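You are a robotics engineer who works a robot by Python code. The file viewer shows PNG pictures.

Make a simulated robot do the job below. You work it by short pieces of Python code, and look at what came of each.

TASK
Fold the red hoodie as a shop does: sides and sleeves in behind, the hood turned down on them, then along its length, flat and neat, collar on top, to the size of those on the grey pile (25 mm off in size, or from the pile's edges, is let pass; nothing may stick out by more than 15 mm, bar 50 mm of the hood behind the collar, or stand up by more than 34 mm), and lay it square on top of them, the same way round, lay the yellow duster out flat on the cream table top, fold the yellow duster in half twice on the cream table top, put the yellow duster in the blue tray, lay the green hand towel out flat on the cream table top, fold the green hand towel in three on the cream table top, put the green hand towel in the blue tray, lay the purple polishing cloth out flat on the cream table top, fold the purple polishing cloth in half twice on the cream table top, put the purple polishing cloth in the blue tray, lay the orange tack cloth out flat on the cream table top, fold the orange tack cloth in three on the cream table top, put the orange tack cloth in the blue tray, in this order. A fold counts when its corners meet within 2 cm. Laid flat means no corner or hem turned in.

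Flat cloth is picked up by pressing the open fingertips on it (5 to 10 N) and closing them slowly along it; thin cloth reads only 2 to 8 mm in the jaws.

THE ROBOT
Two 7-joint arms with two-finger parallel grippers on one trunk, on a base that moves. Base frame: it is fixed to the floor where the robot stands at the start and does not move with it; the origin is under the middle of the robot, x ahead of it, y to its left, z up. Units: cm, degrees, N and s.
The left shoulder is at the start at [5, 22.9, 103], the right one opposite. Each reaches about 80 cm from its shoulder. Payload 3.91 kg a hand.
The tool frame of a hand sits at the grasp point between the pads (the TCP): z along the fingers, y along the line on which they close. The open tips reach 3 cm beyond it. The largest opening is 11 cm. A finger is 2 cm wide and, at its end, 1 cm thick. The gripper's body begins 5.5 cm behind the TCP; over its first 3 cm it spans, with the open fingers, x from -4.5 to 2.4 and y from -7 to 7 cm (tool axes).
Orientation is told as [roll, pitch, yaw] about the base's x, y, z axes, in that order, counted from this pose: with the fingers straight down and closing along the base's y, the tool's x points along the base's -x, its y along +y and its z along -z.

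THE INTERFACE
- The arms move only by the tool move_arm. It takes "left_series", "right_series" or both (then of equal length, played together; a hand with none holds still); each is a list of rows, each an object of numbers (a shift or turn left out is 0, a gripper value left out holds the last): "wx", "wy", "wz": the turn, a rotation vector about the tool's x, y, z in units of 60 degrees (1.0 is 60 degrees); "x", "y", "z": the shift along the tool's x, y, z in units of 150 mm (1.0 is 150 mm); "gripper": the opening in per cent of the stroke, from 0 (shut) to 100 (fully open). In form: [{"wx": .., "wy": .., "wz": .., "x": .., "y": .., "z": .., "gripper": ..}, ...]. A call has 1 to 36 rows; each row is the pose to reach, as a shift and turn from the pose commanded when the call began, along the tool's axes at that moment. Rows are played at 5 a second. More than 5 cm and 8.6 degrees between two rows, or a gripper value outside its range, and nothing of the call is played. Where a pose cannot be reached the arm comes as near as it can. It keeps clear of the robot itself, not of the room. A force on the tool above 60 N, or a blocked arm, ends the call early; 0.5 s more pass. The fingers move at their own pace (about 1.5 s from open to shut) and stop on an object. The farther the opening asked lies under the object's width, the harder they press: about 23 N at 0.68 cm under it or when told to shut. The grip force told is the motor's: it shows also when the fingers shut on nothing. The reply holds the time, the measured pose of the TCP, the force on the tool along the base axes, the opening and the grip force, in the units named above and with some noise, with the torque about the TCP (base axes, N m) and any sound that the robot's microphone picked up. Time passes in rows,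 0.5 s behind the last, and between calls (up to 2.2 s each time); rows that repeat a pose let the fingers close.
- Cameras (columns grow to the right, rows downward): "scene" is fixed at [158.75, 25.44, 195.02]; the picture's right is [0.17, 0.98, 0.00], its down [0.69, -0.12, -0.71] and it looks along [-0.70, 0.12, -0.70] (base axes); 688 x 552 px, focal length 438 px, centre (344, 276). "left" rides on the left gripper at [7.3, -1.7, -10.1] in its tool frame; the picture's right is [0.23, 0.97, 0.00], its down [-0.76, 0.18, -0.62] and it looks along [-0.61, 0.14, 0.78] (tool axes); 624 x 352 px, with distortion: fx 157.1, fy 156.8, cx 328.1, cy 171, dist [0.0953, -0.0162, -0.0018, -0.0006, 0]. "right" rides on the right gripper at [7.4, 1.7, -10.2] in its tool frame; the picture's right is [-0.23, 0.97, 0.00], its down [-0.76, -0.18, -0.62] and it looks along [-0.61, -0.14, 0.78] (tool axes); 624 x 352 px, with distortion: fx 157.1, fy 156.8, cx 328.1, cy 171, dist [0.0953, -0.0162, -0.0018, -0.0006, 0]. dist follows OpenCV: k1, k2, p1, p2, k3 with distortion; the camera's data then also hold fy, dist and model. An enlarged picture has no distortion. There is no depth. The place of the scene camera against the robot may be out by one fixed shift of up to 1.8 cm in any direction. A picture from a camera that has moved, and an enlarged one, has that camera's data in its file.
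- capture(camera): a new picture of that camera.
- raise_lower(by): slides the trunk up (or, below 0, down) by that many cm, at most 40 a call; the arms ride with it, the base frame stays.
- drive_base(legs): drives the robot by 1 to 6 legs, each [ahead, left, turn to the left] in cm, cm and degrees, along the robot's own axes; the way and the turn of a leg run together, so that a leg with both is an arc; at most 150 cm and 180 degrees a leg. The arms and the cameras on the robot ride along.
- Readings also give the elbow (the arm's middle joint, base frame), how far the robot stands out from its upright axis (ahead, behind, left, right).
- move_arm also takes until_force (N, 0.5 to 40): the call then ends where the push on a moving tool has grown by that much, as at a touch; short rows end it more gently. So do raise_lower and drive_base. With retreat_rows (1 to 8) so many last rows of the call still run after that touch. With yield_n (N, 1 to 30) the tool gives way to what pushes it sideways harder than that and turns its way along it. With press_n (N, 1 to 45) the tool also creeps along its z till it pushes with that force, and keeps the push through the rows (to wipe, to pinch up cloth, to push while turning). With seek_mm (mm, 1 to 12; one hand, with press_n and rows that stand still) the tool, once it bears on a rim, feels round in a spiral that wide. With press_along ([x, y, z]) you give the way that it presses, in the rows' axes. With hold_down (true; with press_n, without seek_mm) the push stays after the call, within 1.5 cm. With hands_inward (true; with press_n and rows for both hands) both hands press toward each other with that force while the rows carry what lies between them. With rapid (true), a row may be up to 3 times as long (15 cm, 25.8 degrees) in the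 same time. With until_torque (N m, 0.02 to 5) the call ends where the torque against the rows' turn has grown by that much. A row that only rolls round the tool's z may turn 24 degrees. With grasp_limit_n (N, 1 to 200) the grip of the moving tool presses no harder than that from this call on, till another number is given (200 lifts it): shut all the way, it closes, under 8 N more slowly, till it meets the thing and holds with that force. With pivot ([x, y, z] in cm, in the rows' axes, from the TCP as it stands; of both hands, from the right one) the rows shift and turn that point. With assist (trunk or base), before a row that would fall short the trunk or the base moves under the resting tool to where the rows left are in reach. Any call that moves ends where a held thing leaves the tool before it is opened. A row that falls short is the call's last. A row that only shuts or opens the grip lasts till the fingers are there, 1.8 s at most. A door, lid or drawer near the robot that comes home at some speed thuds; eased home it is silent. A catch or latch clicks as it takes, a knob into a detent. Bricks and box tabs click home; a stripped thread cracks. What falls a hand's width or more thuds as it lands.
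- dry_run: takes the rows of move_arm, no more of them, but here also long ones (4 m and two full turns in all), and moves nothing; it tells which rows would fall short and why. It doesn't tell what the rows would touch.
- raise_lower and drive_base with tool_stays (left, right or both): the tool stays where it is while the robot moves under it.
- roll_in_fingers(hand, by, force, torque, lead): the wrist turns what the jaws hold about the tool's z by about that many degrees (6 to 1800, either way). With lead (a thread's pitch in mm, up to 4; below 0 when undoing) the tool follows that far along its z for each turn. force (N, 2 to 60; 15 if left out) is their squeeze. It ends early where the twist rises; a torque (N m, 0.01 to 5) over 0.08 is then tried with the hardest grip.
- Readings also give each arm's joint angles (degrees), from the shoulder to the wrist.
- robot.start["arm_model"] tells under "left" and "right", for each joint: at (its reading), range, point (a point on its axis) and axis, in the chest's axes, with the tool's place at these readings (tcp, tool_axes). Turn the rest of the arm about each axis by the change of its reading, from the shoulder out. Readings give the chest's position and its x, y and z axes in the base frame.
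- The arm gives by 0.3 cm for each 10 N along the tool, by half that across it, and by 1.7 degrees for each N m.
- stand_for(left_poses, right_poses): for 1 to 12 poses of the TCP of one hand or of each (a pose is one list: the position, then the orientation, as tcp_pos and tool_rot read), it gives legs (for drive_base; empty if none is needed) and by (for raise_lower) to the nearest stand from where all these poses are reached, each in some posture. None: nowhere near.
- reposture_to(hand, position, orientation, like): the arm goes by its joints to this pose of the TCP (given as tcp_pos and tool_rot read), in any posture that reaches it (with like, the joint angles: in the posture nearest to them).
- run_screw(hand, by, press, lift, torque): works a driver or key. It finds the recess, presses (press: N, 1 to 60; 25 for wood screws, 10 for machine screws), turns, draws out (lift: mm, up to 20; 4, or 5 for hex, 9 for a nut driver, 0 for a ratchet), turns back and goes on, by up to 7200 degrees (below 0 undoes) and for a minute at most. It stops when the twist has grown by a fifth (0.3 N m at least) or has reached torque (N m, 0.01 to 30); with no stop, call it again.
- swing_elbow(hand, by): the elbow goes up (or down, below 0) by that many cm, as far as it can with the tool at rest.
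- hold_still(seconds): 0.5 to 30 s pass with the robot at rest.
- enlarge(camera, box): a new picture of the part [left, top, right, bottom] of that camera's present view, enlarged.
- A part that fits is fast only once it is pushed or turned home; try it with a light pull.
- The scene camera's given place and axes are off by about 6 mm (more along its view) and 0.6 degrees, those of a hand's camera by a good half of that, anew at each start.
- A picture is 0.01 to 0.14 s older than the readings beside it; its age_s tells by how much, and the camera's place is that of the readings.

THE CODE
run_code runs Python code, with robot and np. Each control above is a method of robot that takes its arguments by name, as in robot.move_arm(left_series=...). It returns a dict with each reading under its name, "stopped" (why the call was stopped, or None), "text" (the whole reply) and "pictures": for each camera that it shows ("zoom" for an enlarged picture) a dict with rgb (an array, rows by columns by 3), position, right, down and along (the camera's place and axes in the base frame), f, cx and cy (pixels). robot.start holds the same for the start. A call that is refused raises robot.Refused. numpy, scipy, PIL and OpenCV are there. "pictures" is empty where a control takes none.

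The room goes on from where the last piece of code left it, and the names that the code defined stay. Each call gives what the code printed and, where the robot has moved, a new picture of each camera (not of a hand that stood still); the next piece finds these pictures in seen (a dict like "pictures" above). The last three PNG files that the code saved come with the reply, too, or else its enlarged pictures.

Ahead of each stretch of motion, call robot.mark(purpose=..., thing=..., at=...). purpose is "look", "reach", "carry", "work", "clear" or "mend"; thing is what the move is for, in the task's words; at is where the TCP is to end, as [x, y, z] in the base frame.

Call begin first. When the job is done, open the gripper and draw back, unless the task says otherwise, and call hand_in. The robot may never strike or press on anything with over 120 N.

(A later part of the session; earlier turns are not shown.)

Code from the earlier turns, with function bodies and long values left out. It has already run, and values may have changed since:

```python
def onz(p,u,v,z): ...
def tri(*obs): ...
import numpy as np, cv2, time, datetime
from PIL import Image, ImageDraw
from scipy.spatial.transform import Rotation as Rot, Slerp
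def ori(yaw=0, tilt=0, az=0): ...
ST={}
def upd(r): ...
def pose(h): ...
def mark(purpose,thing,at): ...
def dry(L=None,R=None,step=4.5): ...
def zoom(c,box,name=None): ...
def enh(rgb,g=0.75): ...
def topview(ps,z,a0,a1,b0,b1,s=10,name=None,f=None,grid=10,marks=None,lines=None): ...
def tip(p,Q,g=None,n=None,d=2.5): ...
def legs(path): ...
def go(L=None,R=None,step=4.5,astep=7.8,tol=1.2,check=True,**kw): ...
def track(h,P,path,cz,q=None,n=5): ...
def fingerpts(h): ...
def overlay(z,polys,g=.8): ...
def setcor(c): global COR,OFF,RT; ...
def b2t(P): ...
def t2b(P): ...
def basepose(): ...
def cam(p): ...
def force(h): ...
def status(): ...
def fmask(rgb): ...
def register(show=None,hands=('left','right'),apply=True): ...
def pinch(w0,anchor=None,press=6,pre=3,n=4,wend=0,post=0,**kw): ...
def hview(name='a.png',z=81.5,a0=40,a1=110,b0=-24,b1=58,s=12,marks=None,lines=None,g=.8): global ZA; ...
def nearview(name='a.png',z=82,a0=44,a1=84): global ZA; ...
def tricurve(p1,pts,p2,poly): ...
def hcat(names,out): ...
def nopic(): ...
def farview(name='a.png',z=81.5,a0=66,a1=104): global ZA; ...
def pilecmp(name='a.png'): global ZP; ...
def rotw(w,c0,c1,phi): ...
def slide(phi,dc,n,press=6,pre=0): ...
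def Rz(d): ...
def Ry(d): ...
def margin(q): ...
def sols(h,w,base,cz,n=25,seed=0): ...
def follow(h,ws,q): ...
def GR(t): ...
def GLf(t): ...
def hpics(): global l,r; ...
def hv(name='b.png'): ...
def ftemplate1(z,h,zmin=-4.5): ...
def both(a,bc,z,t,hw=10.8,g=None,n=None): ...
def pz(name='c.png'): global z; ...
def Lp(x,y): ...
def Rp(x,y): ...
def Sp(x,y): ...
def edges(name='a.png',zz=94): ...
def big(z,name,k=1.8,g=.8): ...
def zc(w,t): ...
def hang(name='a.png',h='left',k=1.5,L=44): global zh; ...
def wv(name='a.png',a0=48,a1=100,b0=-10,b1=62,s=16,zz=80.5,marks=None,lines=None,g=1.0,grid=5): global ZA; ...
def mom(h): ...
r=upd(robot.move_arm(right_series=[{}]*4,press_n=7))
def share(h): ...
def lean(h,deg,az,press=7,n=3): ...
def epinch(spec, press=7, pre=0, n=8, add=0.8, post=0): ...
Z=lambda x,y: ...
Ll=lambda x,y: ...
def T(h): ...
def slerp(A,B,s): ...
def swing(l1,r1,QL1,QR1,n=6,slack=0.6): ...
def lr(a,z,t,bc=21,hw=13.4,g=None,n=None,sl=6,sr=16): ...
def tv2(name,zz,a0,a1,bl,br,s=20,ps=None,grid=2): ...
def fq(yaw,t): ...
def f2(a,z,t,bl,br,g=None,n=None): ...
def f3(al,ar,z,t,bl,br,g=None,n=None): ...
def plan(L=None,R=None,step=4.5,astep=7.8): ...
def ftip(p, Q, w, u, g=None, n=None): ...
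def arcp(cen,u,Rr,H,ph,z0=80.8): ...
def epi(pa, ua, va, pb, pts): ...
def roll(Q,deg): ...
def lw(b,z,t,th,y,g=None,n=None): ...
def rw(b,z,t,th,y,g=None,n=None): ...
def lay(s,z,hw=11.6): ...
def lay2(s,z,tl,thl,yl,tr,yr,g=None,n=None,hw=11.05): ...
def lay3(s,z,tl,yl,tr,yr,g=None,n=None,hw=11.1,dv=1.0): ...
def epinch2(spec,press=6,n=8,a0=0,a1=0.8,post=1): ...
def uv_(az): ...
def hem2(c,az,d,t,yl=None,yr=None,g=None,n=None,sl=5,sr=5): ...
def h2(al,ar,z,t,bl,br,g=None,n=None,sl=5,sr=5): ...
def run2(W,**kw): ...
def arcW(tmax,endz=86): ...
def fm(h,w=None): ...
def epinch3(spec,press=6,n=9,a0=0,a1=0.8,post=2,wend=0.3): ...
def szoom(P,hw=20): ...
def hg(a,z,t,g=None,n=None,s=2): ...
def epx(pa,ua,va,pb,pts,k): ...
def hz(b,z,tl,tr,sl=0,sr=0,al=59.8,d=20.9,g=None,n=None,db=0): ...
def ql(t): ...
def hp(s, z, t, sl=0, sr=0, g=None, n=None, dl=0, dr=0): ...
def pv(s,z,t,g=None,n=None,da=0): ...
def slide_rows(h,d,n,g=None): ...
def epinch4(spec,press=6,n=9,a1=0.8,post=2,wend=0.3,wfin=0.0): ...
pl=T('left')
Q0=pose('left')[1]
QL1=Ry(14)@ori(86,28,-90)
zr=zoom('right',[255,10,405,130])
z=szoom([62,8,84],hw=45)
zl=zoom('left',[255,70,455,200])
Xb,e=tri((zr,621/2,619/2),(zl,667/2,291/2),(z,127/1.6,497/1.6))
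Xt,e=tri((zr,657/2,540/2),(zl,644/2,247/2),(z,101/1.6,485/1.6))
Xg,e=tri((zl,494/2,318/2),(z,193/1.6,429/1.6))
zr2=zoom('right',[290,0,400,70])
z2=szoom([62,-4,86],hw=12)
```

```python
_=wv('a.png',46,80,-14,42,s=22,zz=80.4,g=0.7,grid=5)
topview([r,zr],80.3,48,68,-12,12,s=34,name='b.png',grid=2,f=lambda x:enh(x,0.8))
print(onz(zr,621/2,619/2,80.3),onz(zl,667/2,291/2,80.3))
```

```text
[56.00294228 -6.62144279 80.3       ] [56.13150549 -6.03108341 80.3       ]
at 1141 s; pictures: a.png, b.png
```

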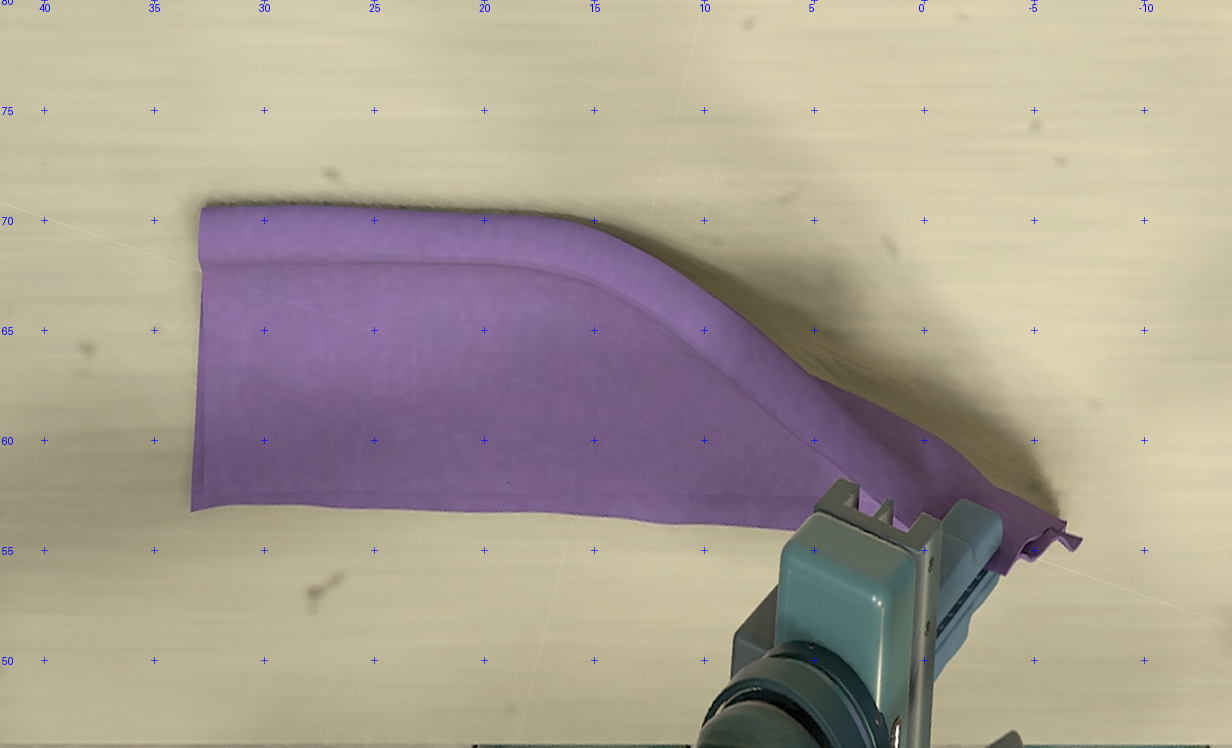

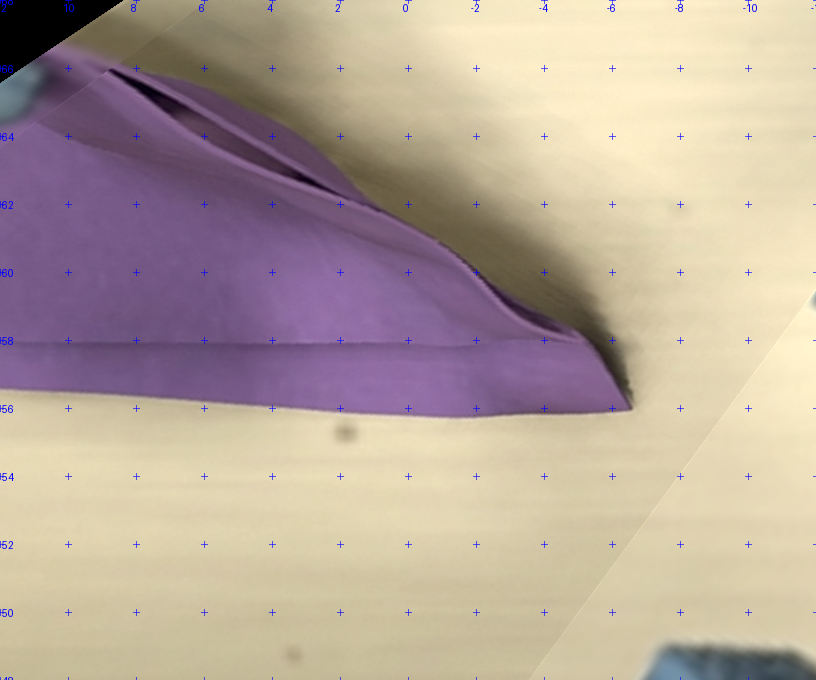

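```python
mark('mend','purple polishing cloth',[55,-7,82.5])
QRp=ori(-98,50,90);w=1.6
print(QRp.round(2))
def pin_tcp(P,Q,w,s=1,xo=-0.95,yo=0.55): return np.array(P,float)-(3*Q[:,2]+xo*Q[:,0]+s*(w/2+yo)*Q[:,1])
Pp=[56.3,-5.5,80.25]
tc=pin_tcp(Pp,QRp,w);print(tc)
print(dry(R=[(tc+[0,-3,4],QRp,w,None),(tc+[0,0,1.2],QRp,w,None)])['text'][:200])
go(R=[(tc+[0,-3,4],QRp,w,None),(tc+[0,-0.2,1.3],QRp,w,None)],step=3.5);status();hpics()
zr=zoom('right',[255,50,405,180]);big(zr,'a.png',k=2,g=0.8)
p,Q=pose('right');pp=p+3*Q[:,2]-0.95*Q[:,0]+(w/2+0.55)*Q[:,1];print(pp)
topview([r,zr],80.3,50,66,-12,4,s=45,name='b.png',grid=1,marks=[pp[:2]],f=lambda x:enh(x,0.8))
```

```text
[[ 0.14  0.99  0.  ]
 [ 0.64 -0.09  0.77]
 [ 0.76 -0.11 -0.64]]
[55.09535255 -7.07265858 83.04294997]
dry 4 rows: every row is in reach
every row is in reach
L tip [64.4 -2.  90. ] z [-0.21 -0.47 -0.86] y [-0.98  0.06  0.21] w 0.24 F [-0.1  0.4 -0.1] q [73, 22, -84, 103, -86, 68, -15]
R tip [55.1 -5.3 82.8] z [-0.    0.77 -0.64] y [ 0.99 -0.09 -0.11] w 1.62 F [ 0.4  0.9 -0.5] q [49, 69, -91, 130, -88, 28, -43]
base [27.9  4.6  0.2] chest 115.93 t 1142.1 | 14:06
[56.32007836 -5.65217291 81.57888789]
at 1142 s; pictures: scene, right, a.png, b.png
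```

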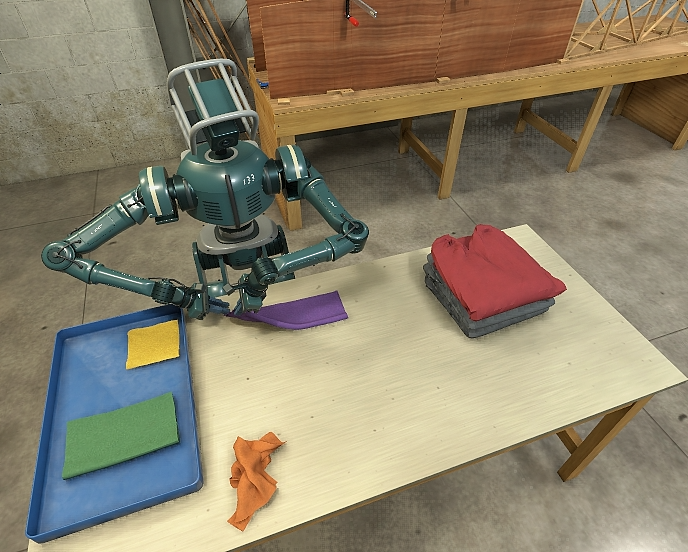

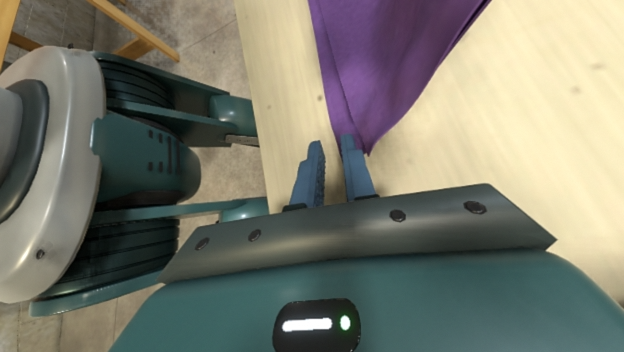

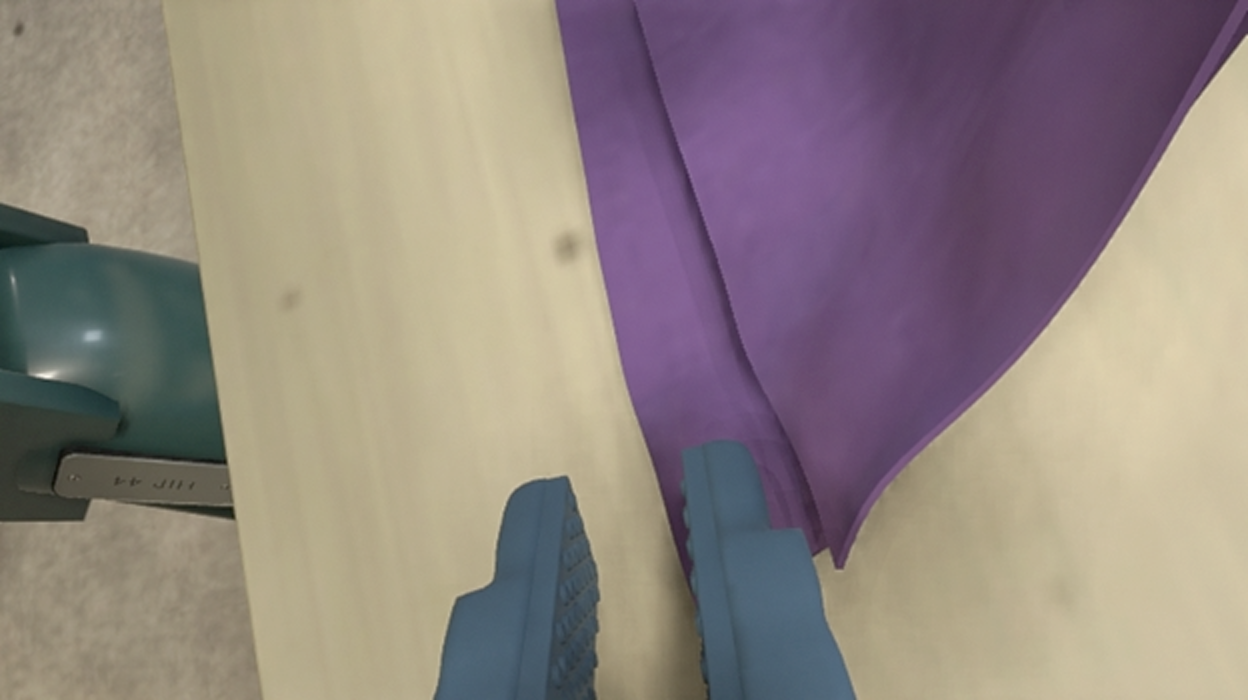

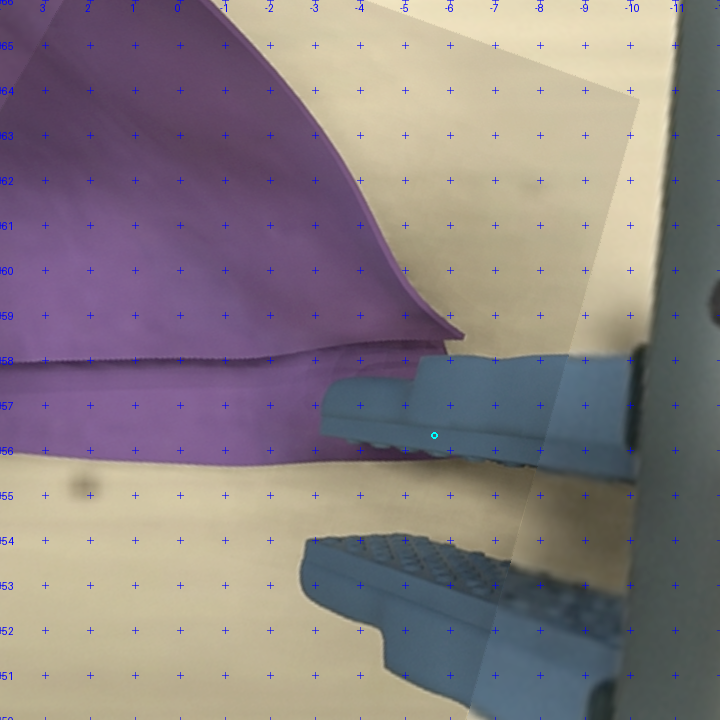

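```python
p,Q=pose('right')
go(R=[(p+[-0.6,0.2,-0.9],QRp,1.6,None)],step=0.6)
p,Q=pose('right');dn=[float(x) for x in Q.T@np.array([0,0,-1.])]
r_=upd(robot.move_arm(right_series=[{}]*4,press_n=4,press_along=dn,hold_down=True));status()
pl=T('left');QL=pose('left')[1]
go(L=[tip(pl+[-1.5,-0.2,-0.6],QL,0.05),tip(pl+[-2.8,-0.2,-1.7],QL,0.05)],step=0.7);status();hpics()
zr=zoom('right',[255,50,405,180]);big(zr,'a.png',k=2,g=0.8)
z2=szoom([61,-2,84],hw=20);big(z2,'b.png',k=1.6,g=0.7)
```

```text
L tip [64.3 -2.  90. ] z [-0.21 -0.47 -0.86] y [-0.98  0.06  0.21] w 0.24 F [-0.4 -0.9 -1. ] q [73, 22, -84, 103, -87, 68, -15]
R tip [54.7 -5.1 81.3] z [ 0.    0.77 -0.64] y [ 0.99 -0.09 -0.1 ] w 1.62 F [ 0.4 -0.1  1.2] q [47, 68, -92, 129, -92, 27, -42]
base [27.9  4.6  0.2] chest 115.93 t 1144.1 | 14:07
L tip [61.5 -2.1 88.4] z [-0.21 -0.47 -0.86] y [-0.98  0.06  0.21] w 0.24 F [ 0.1 -0.   0.6] q [71, 23, -86, 108, -91, 66, -10]
R tip [54.6 -5.2 81.4] z [ 0.    0.77 -0.64] y [ 0.99 -0.09 -0.1 ] w 1.67 F [-0.6 -0.2  3.6] q [47, 68, -92, 129, -91, 27, -42]
base [27.9  4.6  0.2] chest 115.93 t 1145.9 | 14:07
at 1146 s; pictures: scene, right, left, a.png, b.png
```

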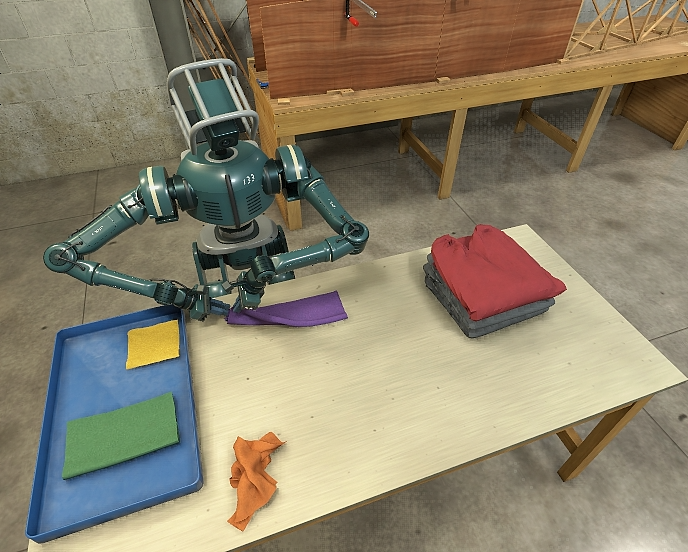

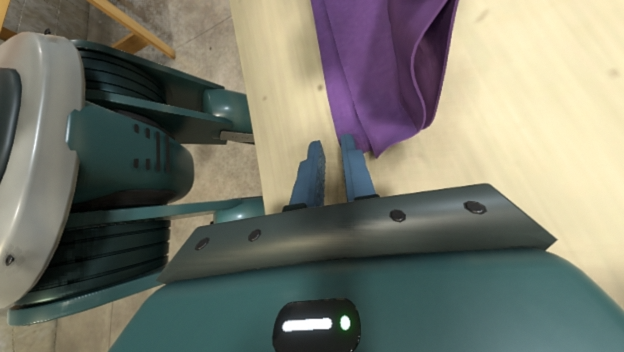

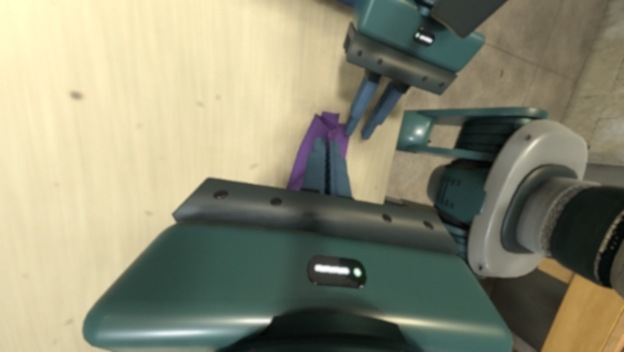

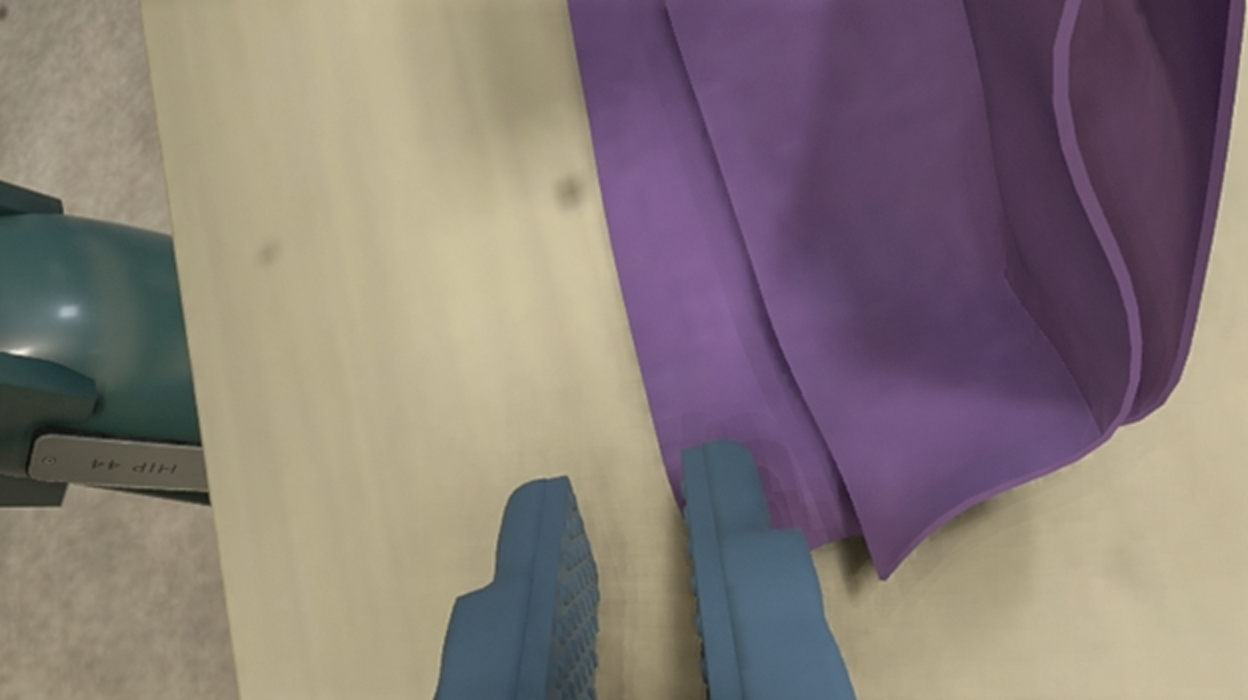

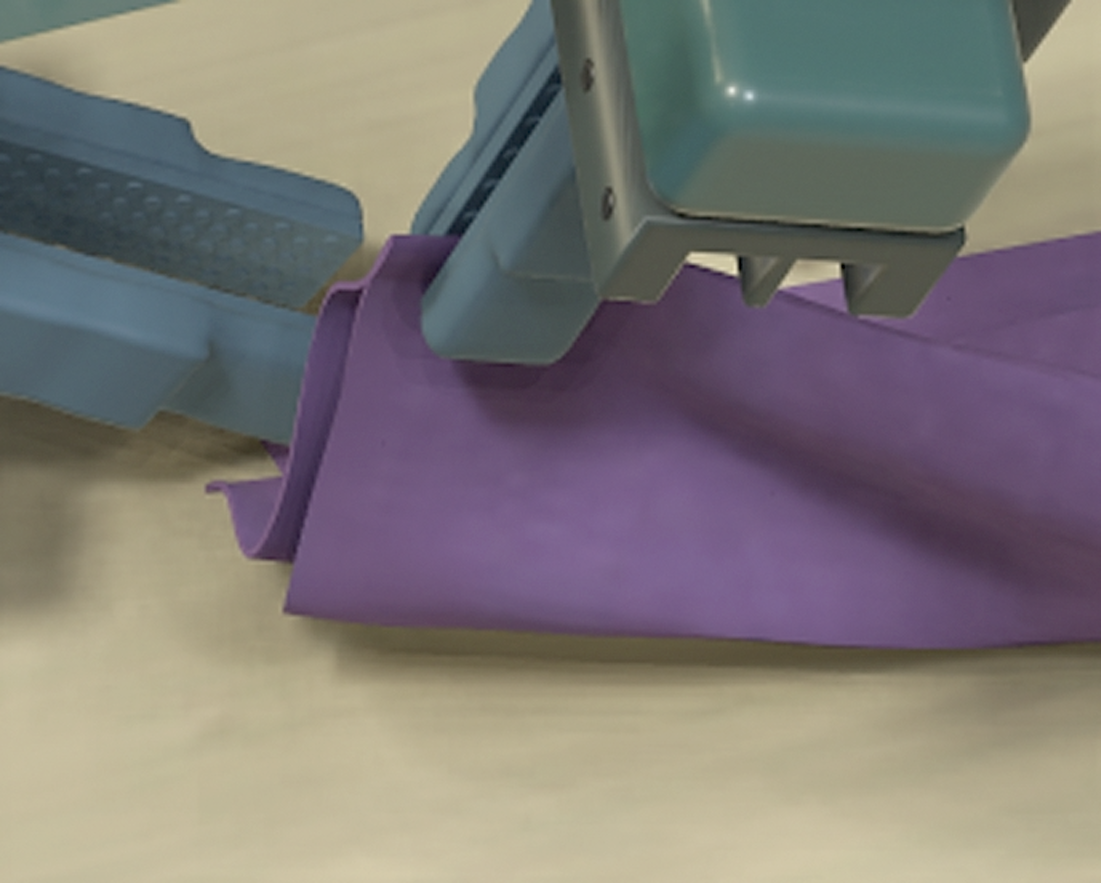

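```python
pl=T('left');QL=pose('left')[1]
go(L=[tip((60.5,-2,90.6),QL,0.05),tip((58.3,-2,91.6),QL,0.05)],step=1.2);status();hpics()
zr=zoom('right',[235,10,425,180]);big(zr,'a.png',k=2,g=0.8)
z2=szoom([59,0,85],hw=26);big(z2,'b.png',k=1.6,g=0.7)
zl=zoom('left',[265,80,415,180]);big(zl,'c.png',k=2,g=0.8)
```

```text
L tip [58.2 -2.  91.6] z [-0.21 -0.47 -0.86] y [-0.98  0.06  0.21] w 0.24 F [0.7 0.  0.5] q [74, 24, -85, 116, -91, 67, -2]
R tip [54.6 -5.2 81.4] z [ 0.    0.77 -0.64] y [ 0.99 -0.09 -0.1 ] w 1.67 F [ 0.1 -0.2  3.7] q [47, 68, -92, 129, -91, 27, -42]
base [27.9  4.6  0.2] chest 115.93 t 1147.6 | 14:07
at 1148 s; pictures: scene, left, a.png, b.png, c.png
```

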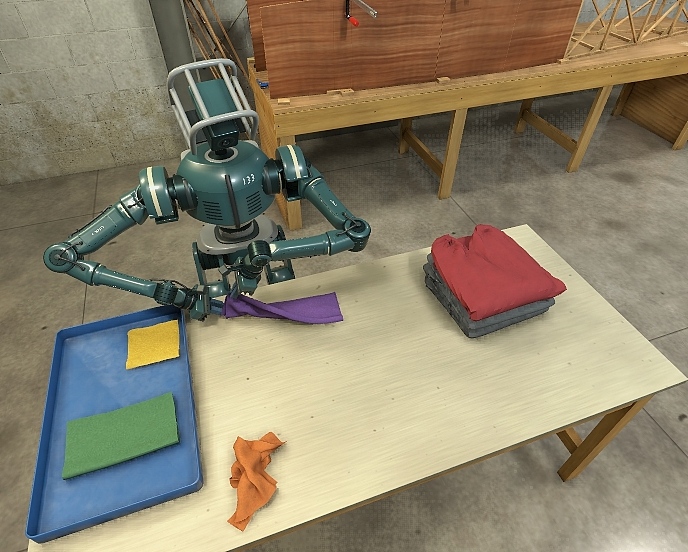

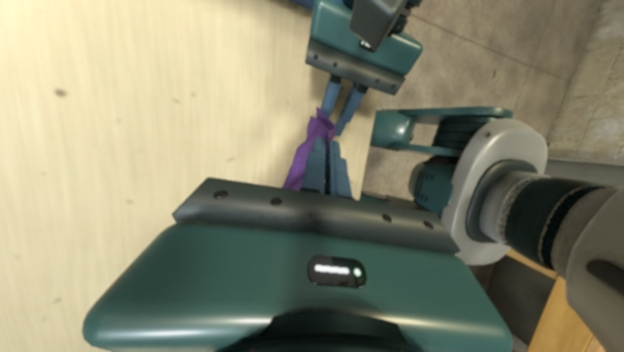

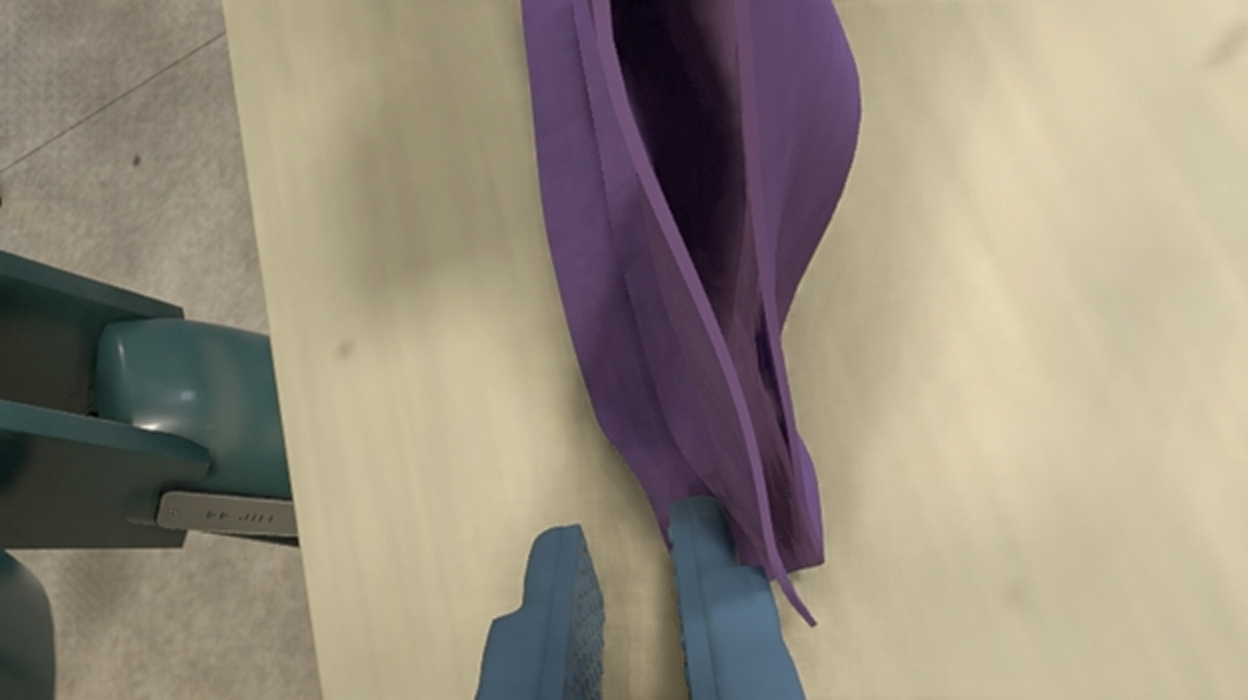

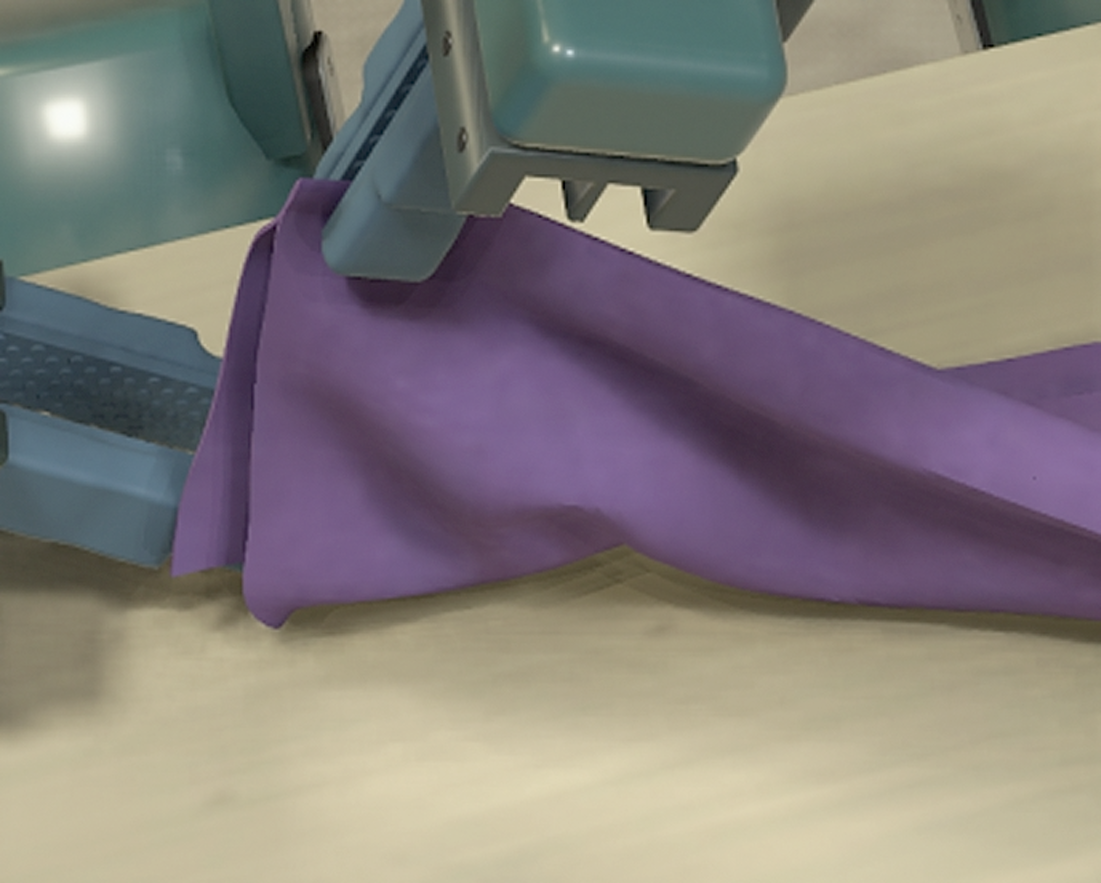

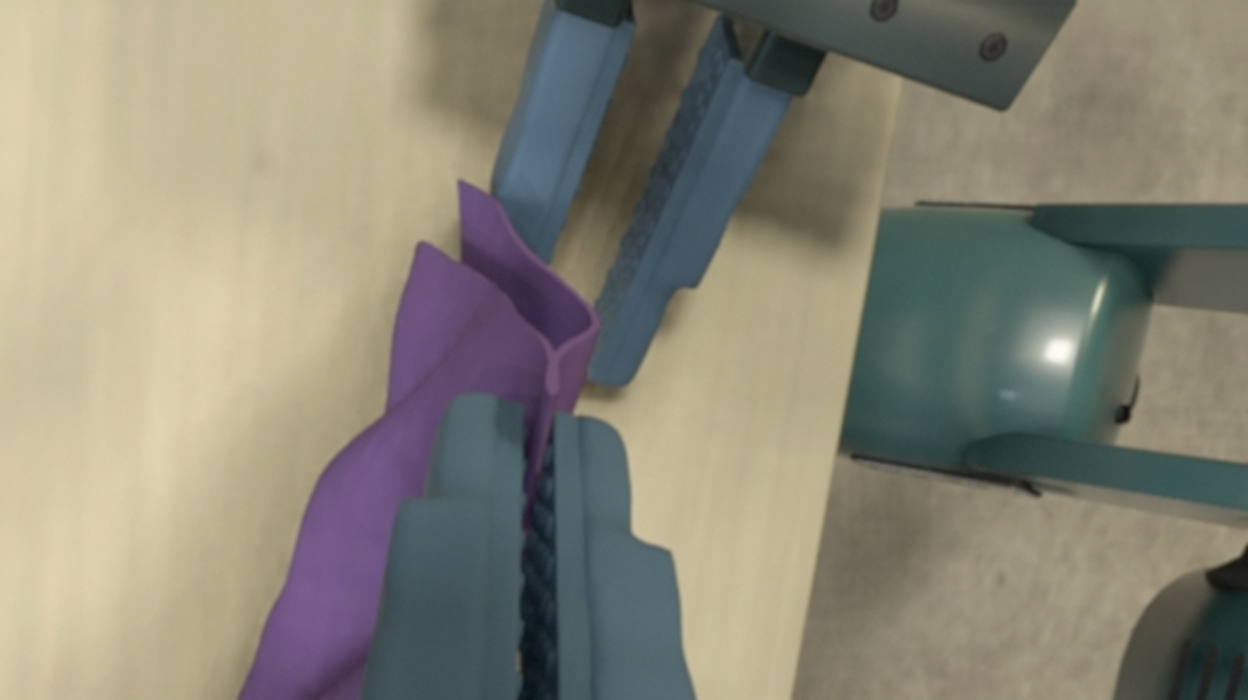

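```python
p,Q=pose('right');pl=T('left');QL=pose('left')[1]
QL2=Ry(12)@ori(88,24,-90)
go(R=[(p+[-0.3,-0.3,0.9],QRp,1.6,None),(p+[-0.6,-3.5,2.5],QRp,1.6,None),(p+[0.5,-6,4.5],QRp,1.6,None)],L=[tip(pl,QL,0.05,2),tip(pl,QL,0.05,1),tip((57.2,-1.7,91.6),QL2,0.05,3)],step=1.5);status();hpics()
zr=zoom('right',[235,10,425,180]);big(zr,'a.png',k=2,g=0.8)
z2=szoom([59,0,85],hw=26);big(z2,'b.png',k=1.6,g=0.7)
zl=zoom('left',[265,80,415,180]);big(zl,'c.png',k=2,g=0.8)
```

```text
L tip [57.2 -1.8 91.6] z [-0.19 -0.4  -0.89] y [-0.98  0.03  0.2 ] w 0.24 F [ 0.3 -0.7 -0.1] q [76, 22, -86, 117, -92, 70, 3]
R tip [ 55.2 -11.3  85.7] z [-0.    0.77 -0.64] y [ 0.99 -0.09 -0.11] w 1.67 F [-0.4  0.5 -0.1] q [49, 82, -85, 131, -68, 34, -62]
base [27.9  4.6  0.2] chest 115.93 t 1149.8 | 14:08
at 1150 s; pictures: scene, right, left, a.png, b.png, c.png
```

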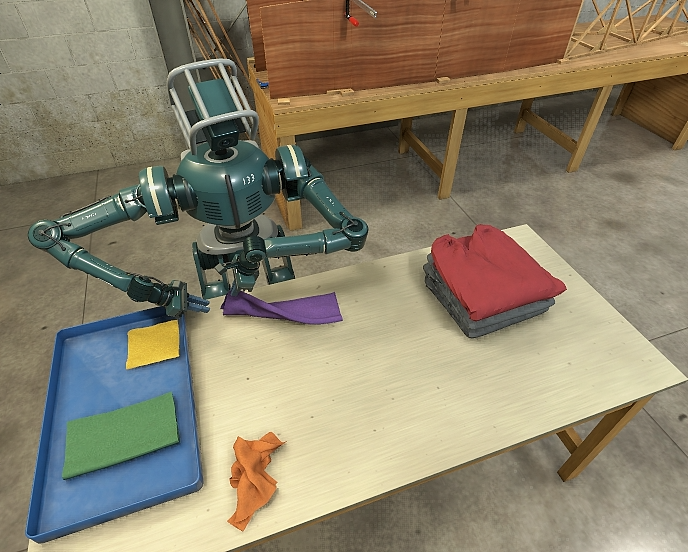

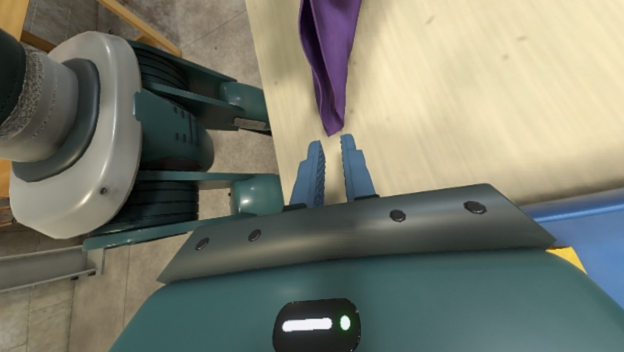

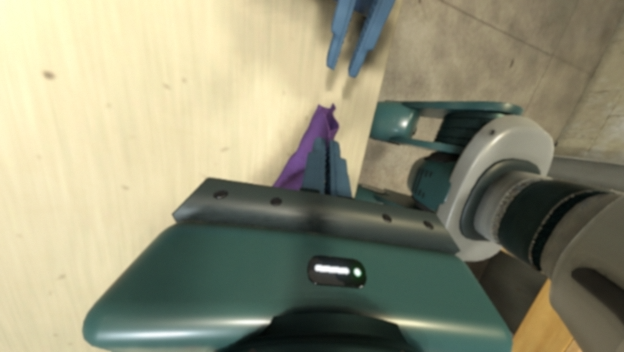

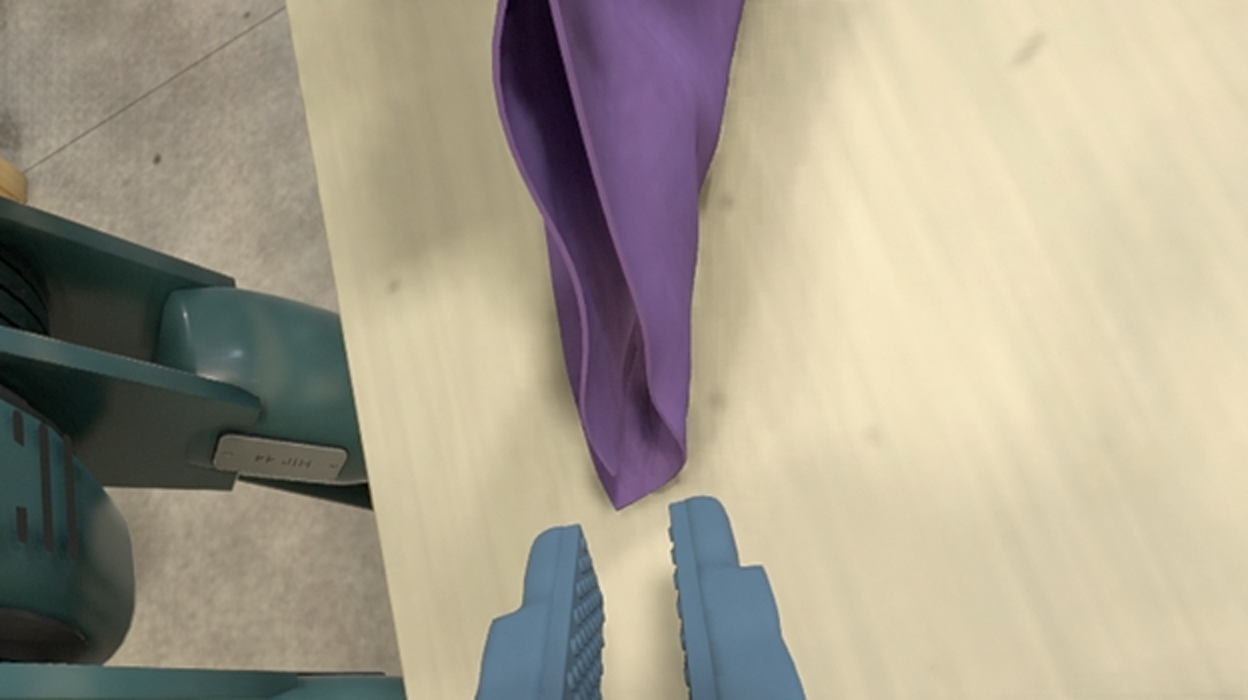

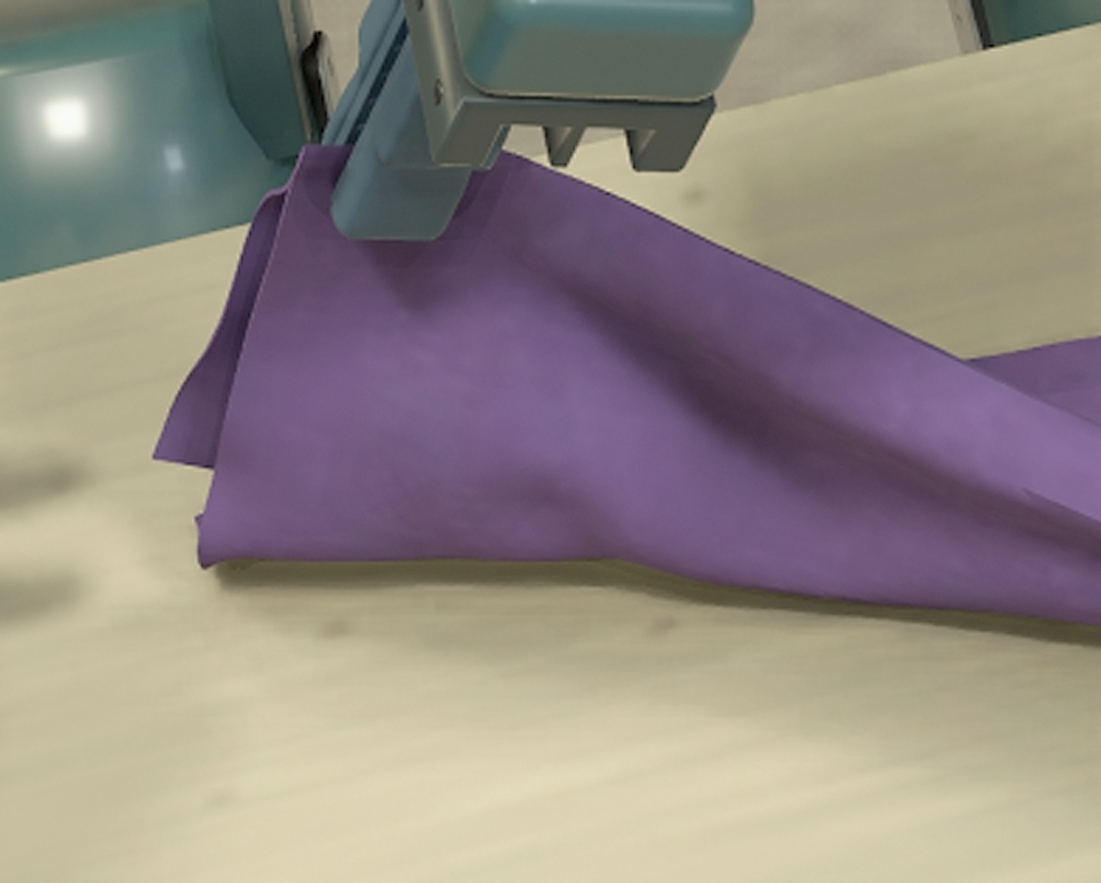

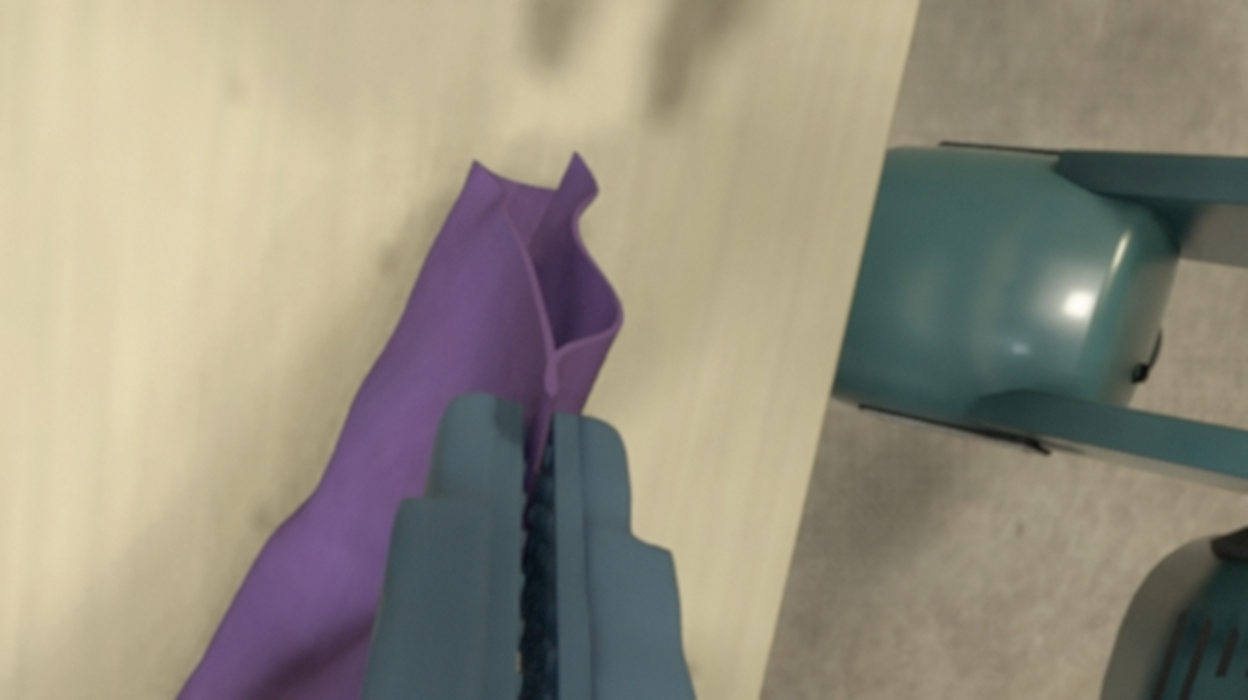

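```python
Xt,e=tri((zr,615/2,478/2),(zl,576/2,152/2),(z2,153/1.6,459/1.6));print('top',Xt.round(2),e)
Xb,e=tri((zr,618/2,510/2),(z2,196/1.6,517/1.6));print('bot',Xb.round(2),e,onz(zr,618/2,510/2,80.3))
print(tri((zr,615/2,478/2),(zl,576/2,152/2)),tri((zr,615/2,478/2),(z2,153/1.6,459/1.6)))
zr2=zoom('right',[305,100,365,145]);big(zr2,'a.png',k=2,g=0.8)
_=wv('b.png',46,80,-14,42,s=22,zz=80.4,g=0.7,grid=5)
```

```text
top [54.9  -7.56 83.  ] [0.11, 0.26, 0.22]
bot [54.3  -7.32 80.57] [0.09, 0.09] [54.30945553 -7.28474827 80.3       ]
(array([54.84122626, -7.39738115, 82.4611985 ]), [0.01, 0.01]) (array([54.92487946, -7.73110058, 83.21039907]), [0.06, 0.06])
at 1150 s; pictures: a.png, b.png
```

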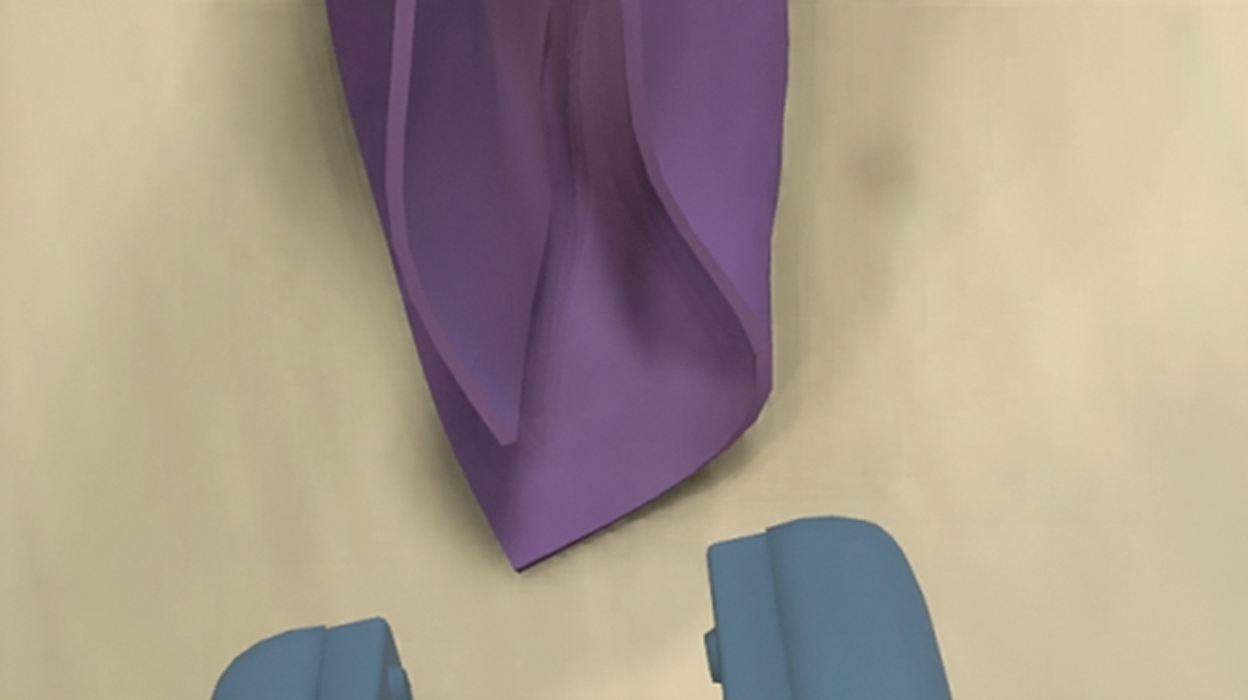

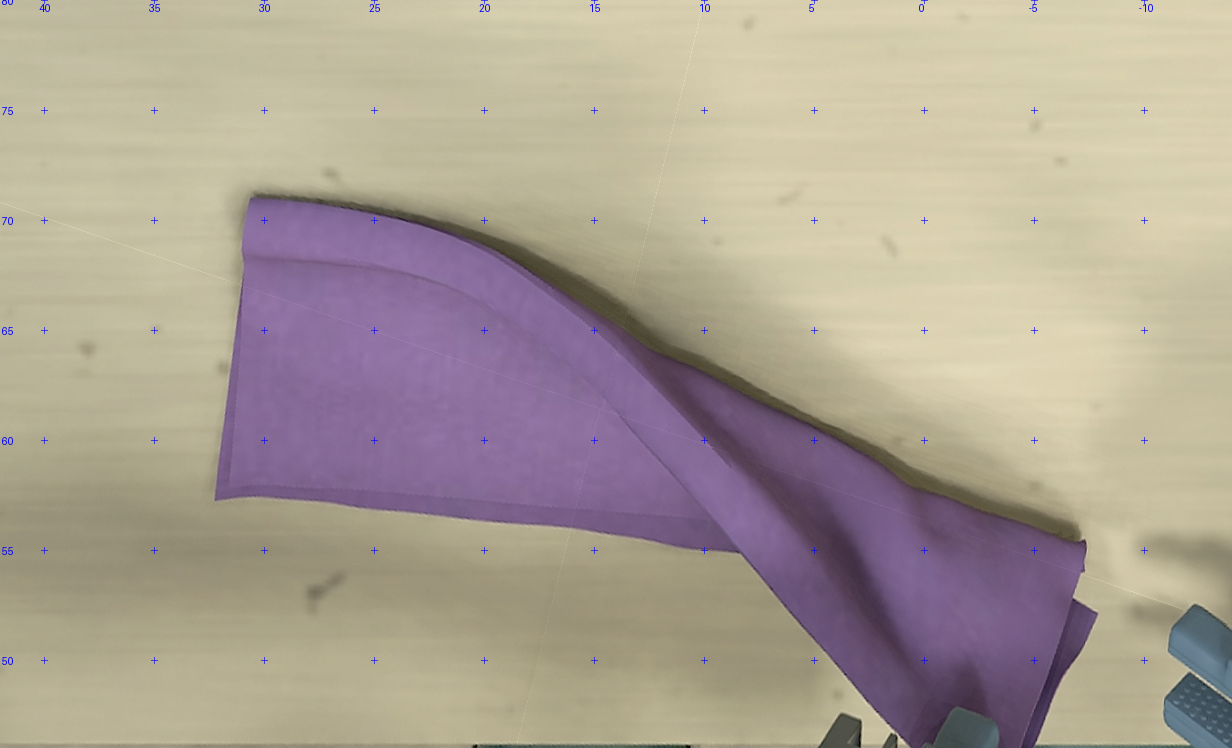

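```python
w=1.6;tc=pin_tcp([54.45,-6.55,80.25],QRp,w);pl=T('left');QL=pose('left')[1]
go(R=[(tc+[-1.0,-1.5,2.0],QRp,w,None),(tc+[-0.8,0,0.9],QRp,w,None),(tc+[0,0,0.35],QRp,w,None)],L=[tip(pl+[0.3,0.3,0],QL,0.05)],step=1.5)
p,Q=pose('right');dn=[float(x) for x in Q.T@np.array([0,0,-1.])]
r_=upd(robot.move_arm(right_series=[{}]*4,press_n=4,press_along=dn,hold_down=True));status();hpics()
zr=zoom('right',[275,80,395,170]);big(zr,'a.png',k=2,g=0.8)
zl=zoom('left',[275,80,395,160]);big(zl,'c.png',k=2,g=0.8)
```

```text
L tip [57.5 -1.4 91.6] z [-0.19 -0.4  -0.89] y [-0.98  0.03  0.2 ] w 0.24 F [-0.1 -0.3 -0.2] q [76, 22, -86, 117, -92, 70, 2]
R tip [53.3 -6.2 81.3] z [-0.    0.76 -0.65] y [ 0.99 -0.09 -0.11] w 1.67 F [-0.2  0.6  1.7] q [45, 71, -90, 130, -91, 27, -44]
base [27.9  4.6  0.2] chest 115.93 t 1153.1 | 14:09
at 1153 s; pictures: scene, right, left, a.png, c.png
```

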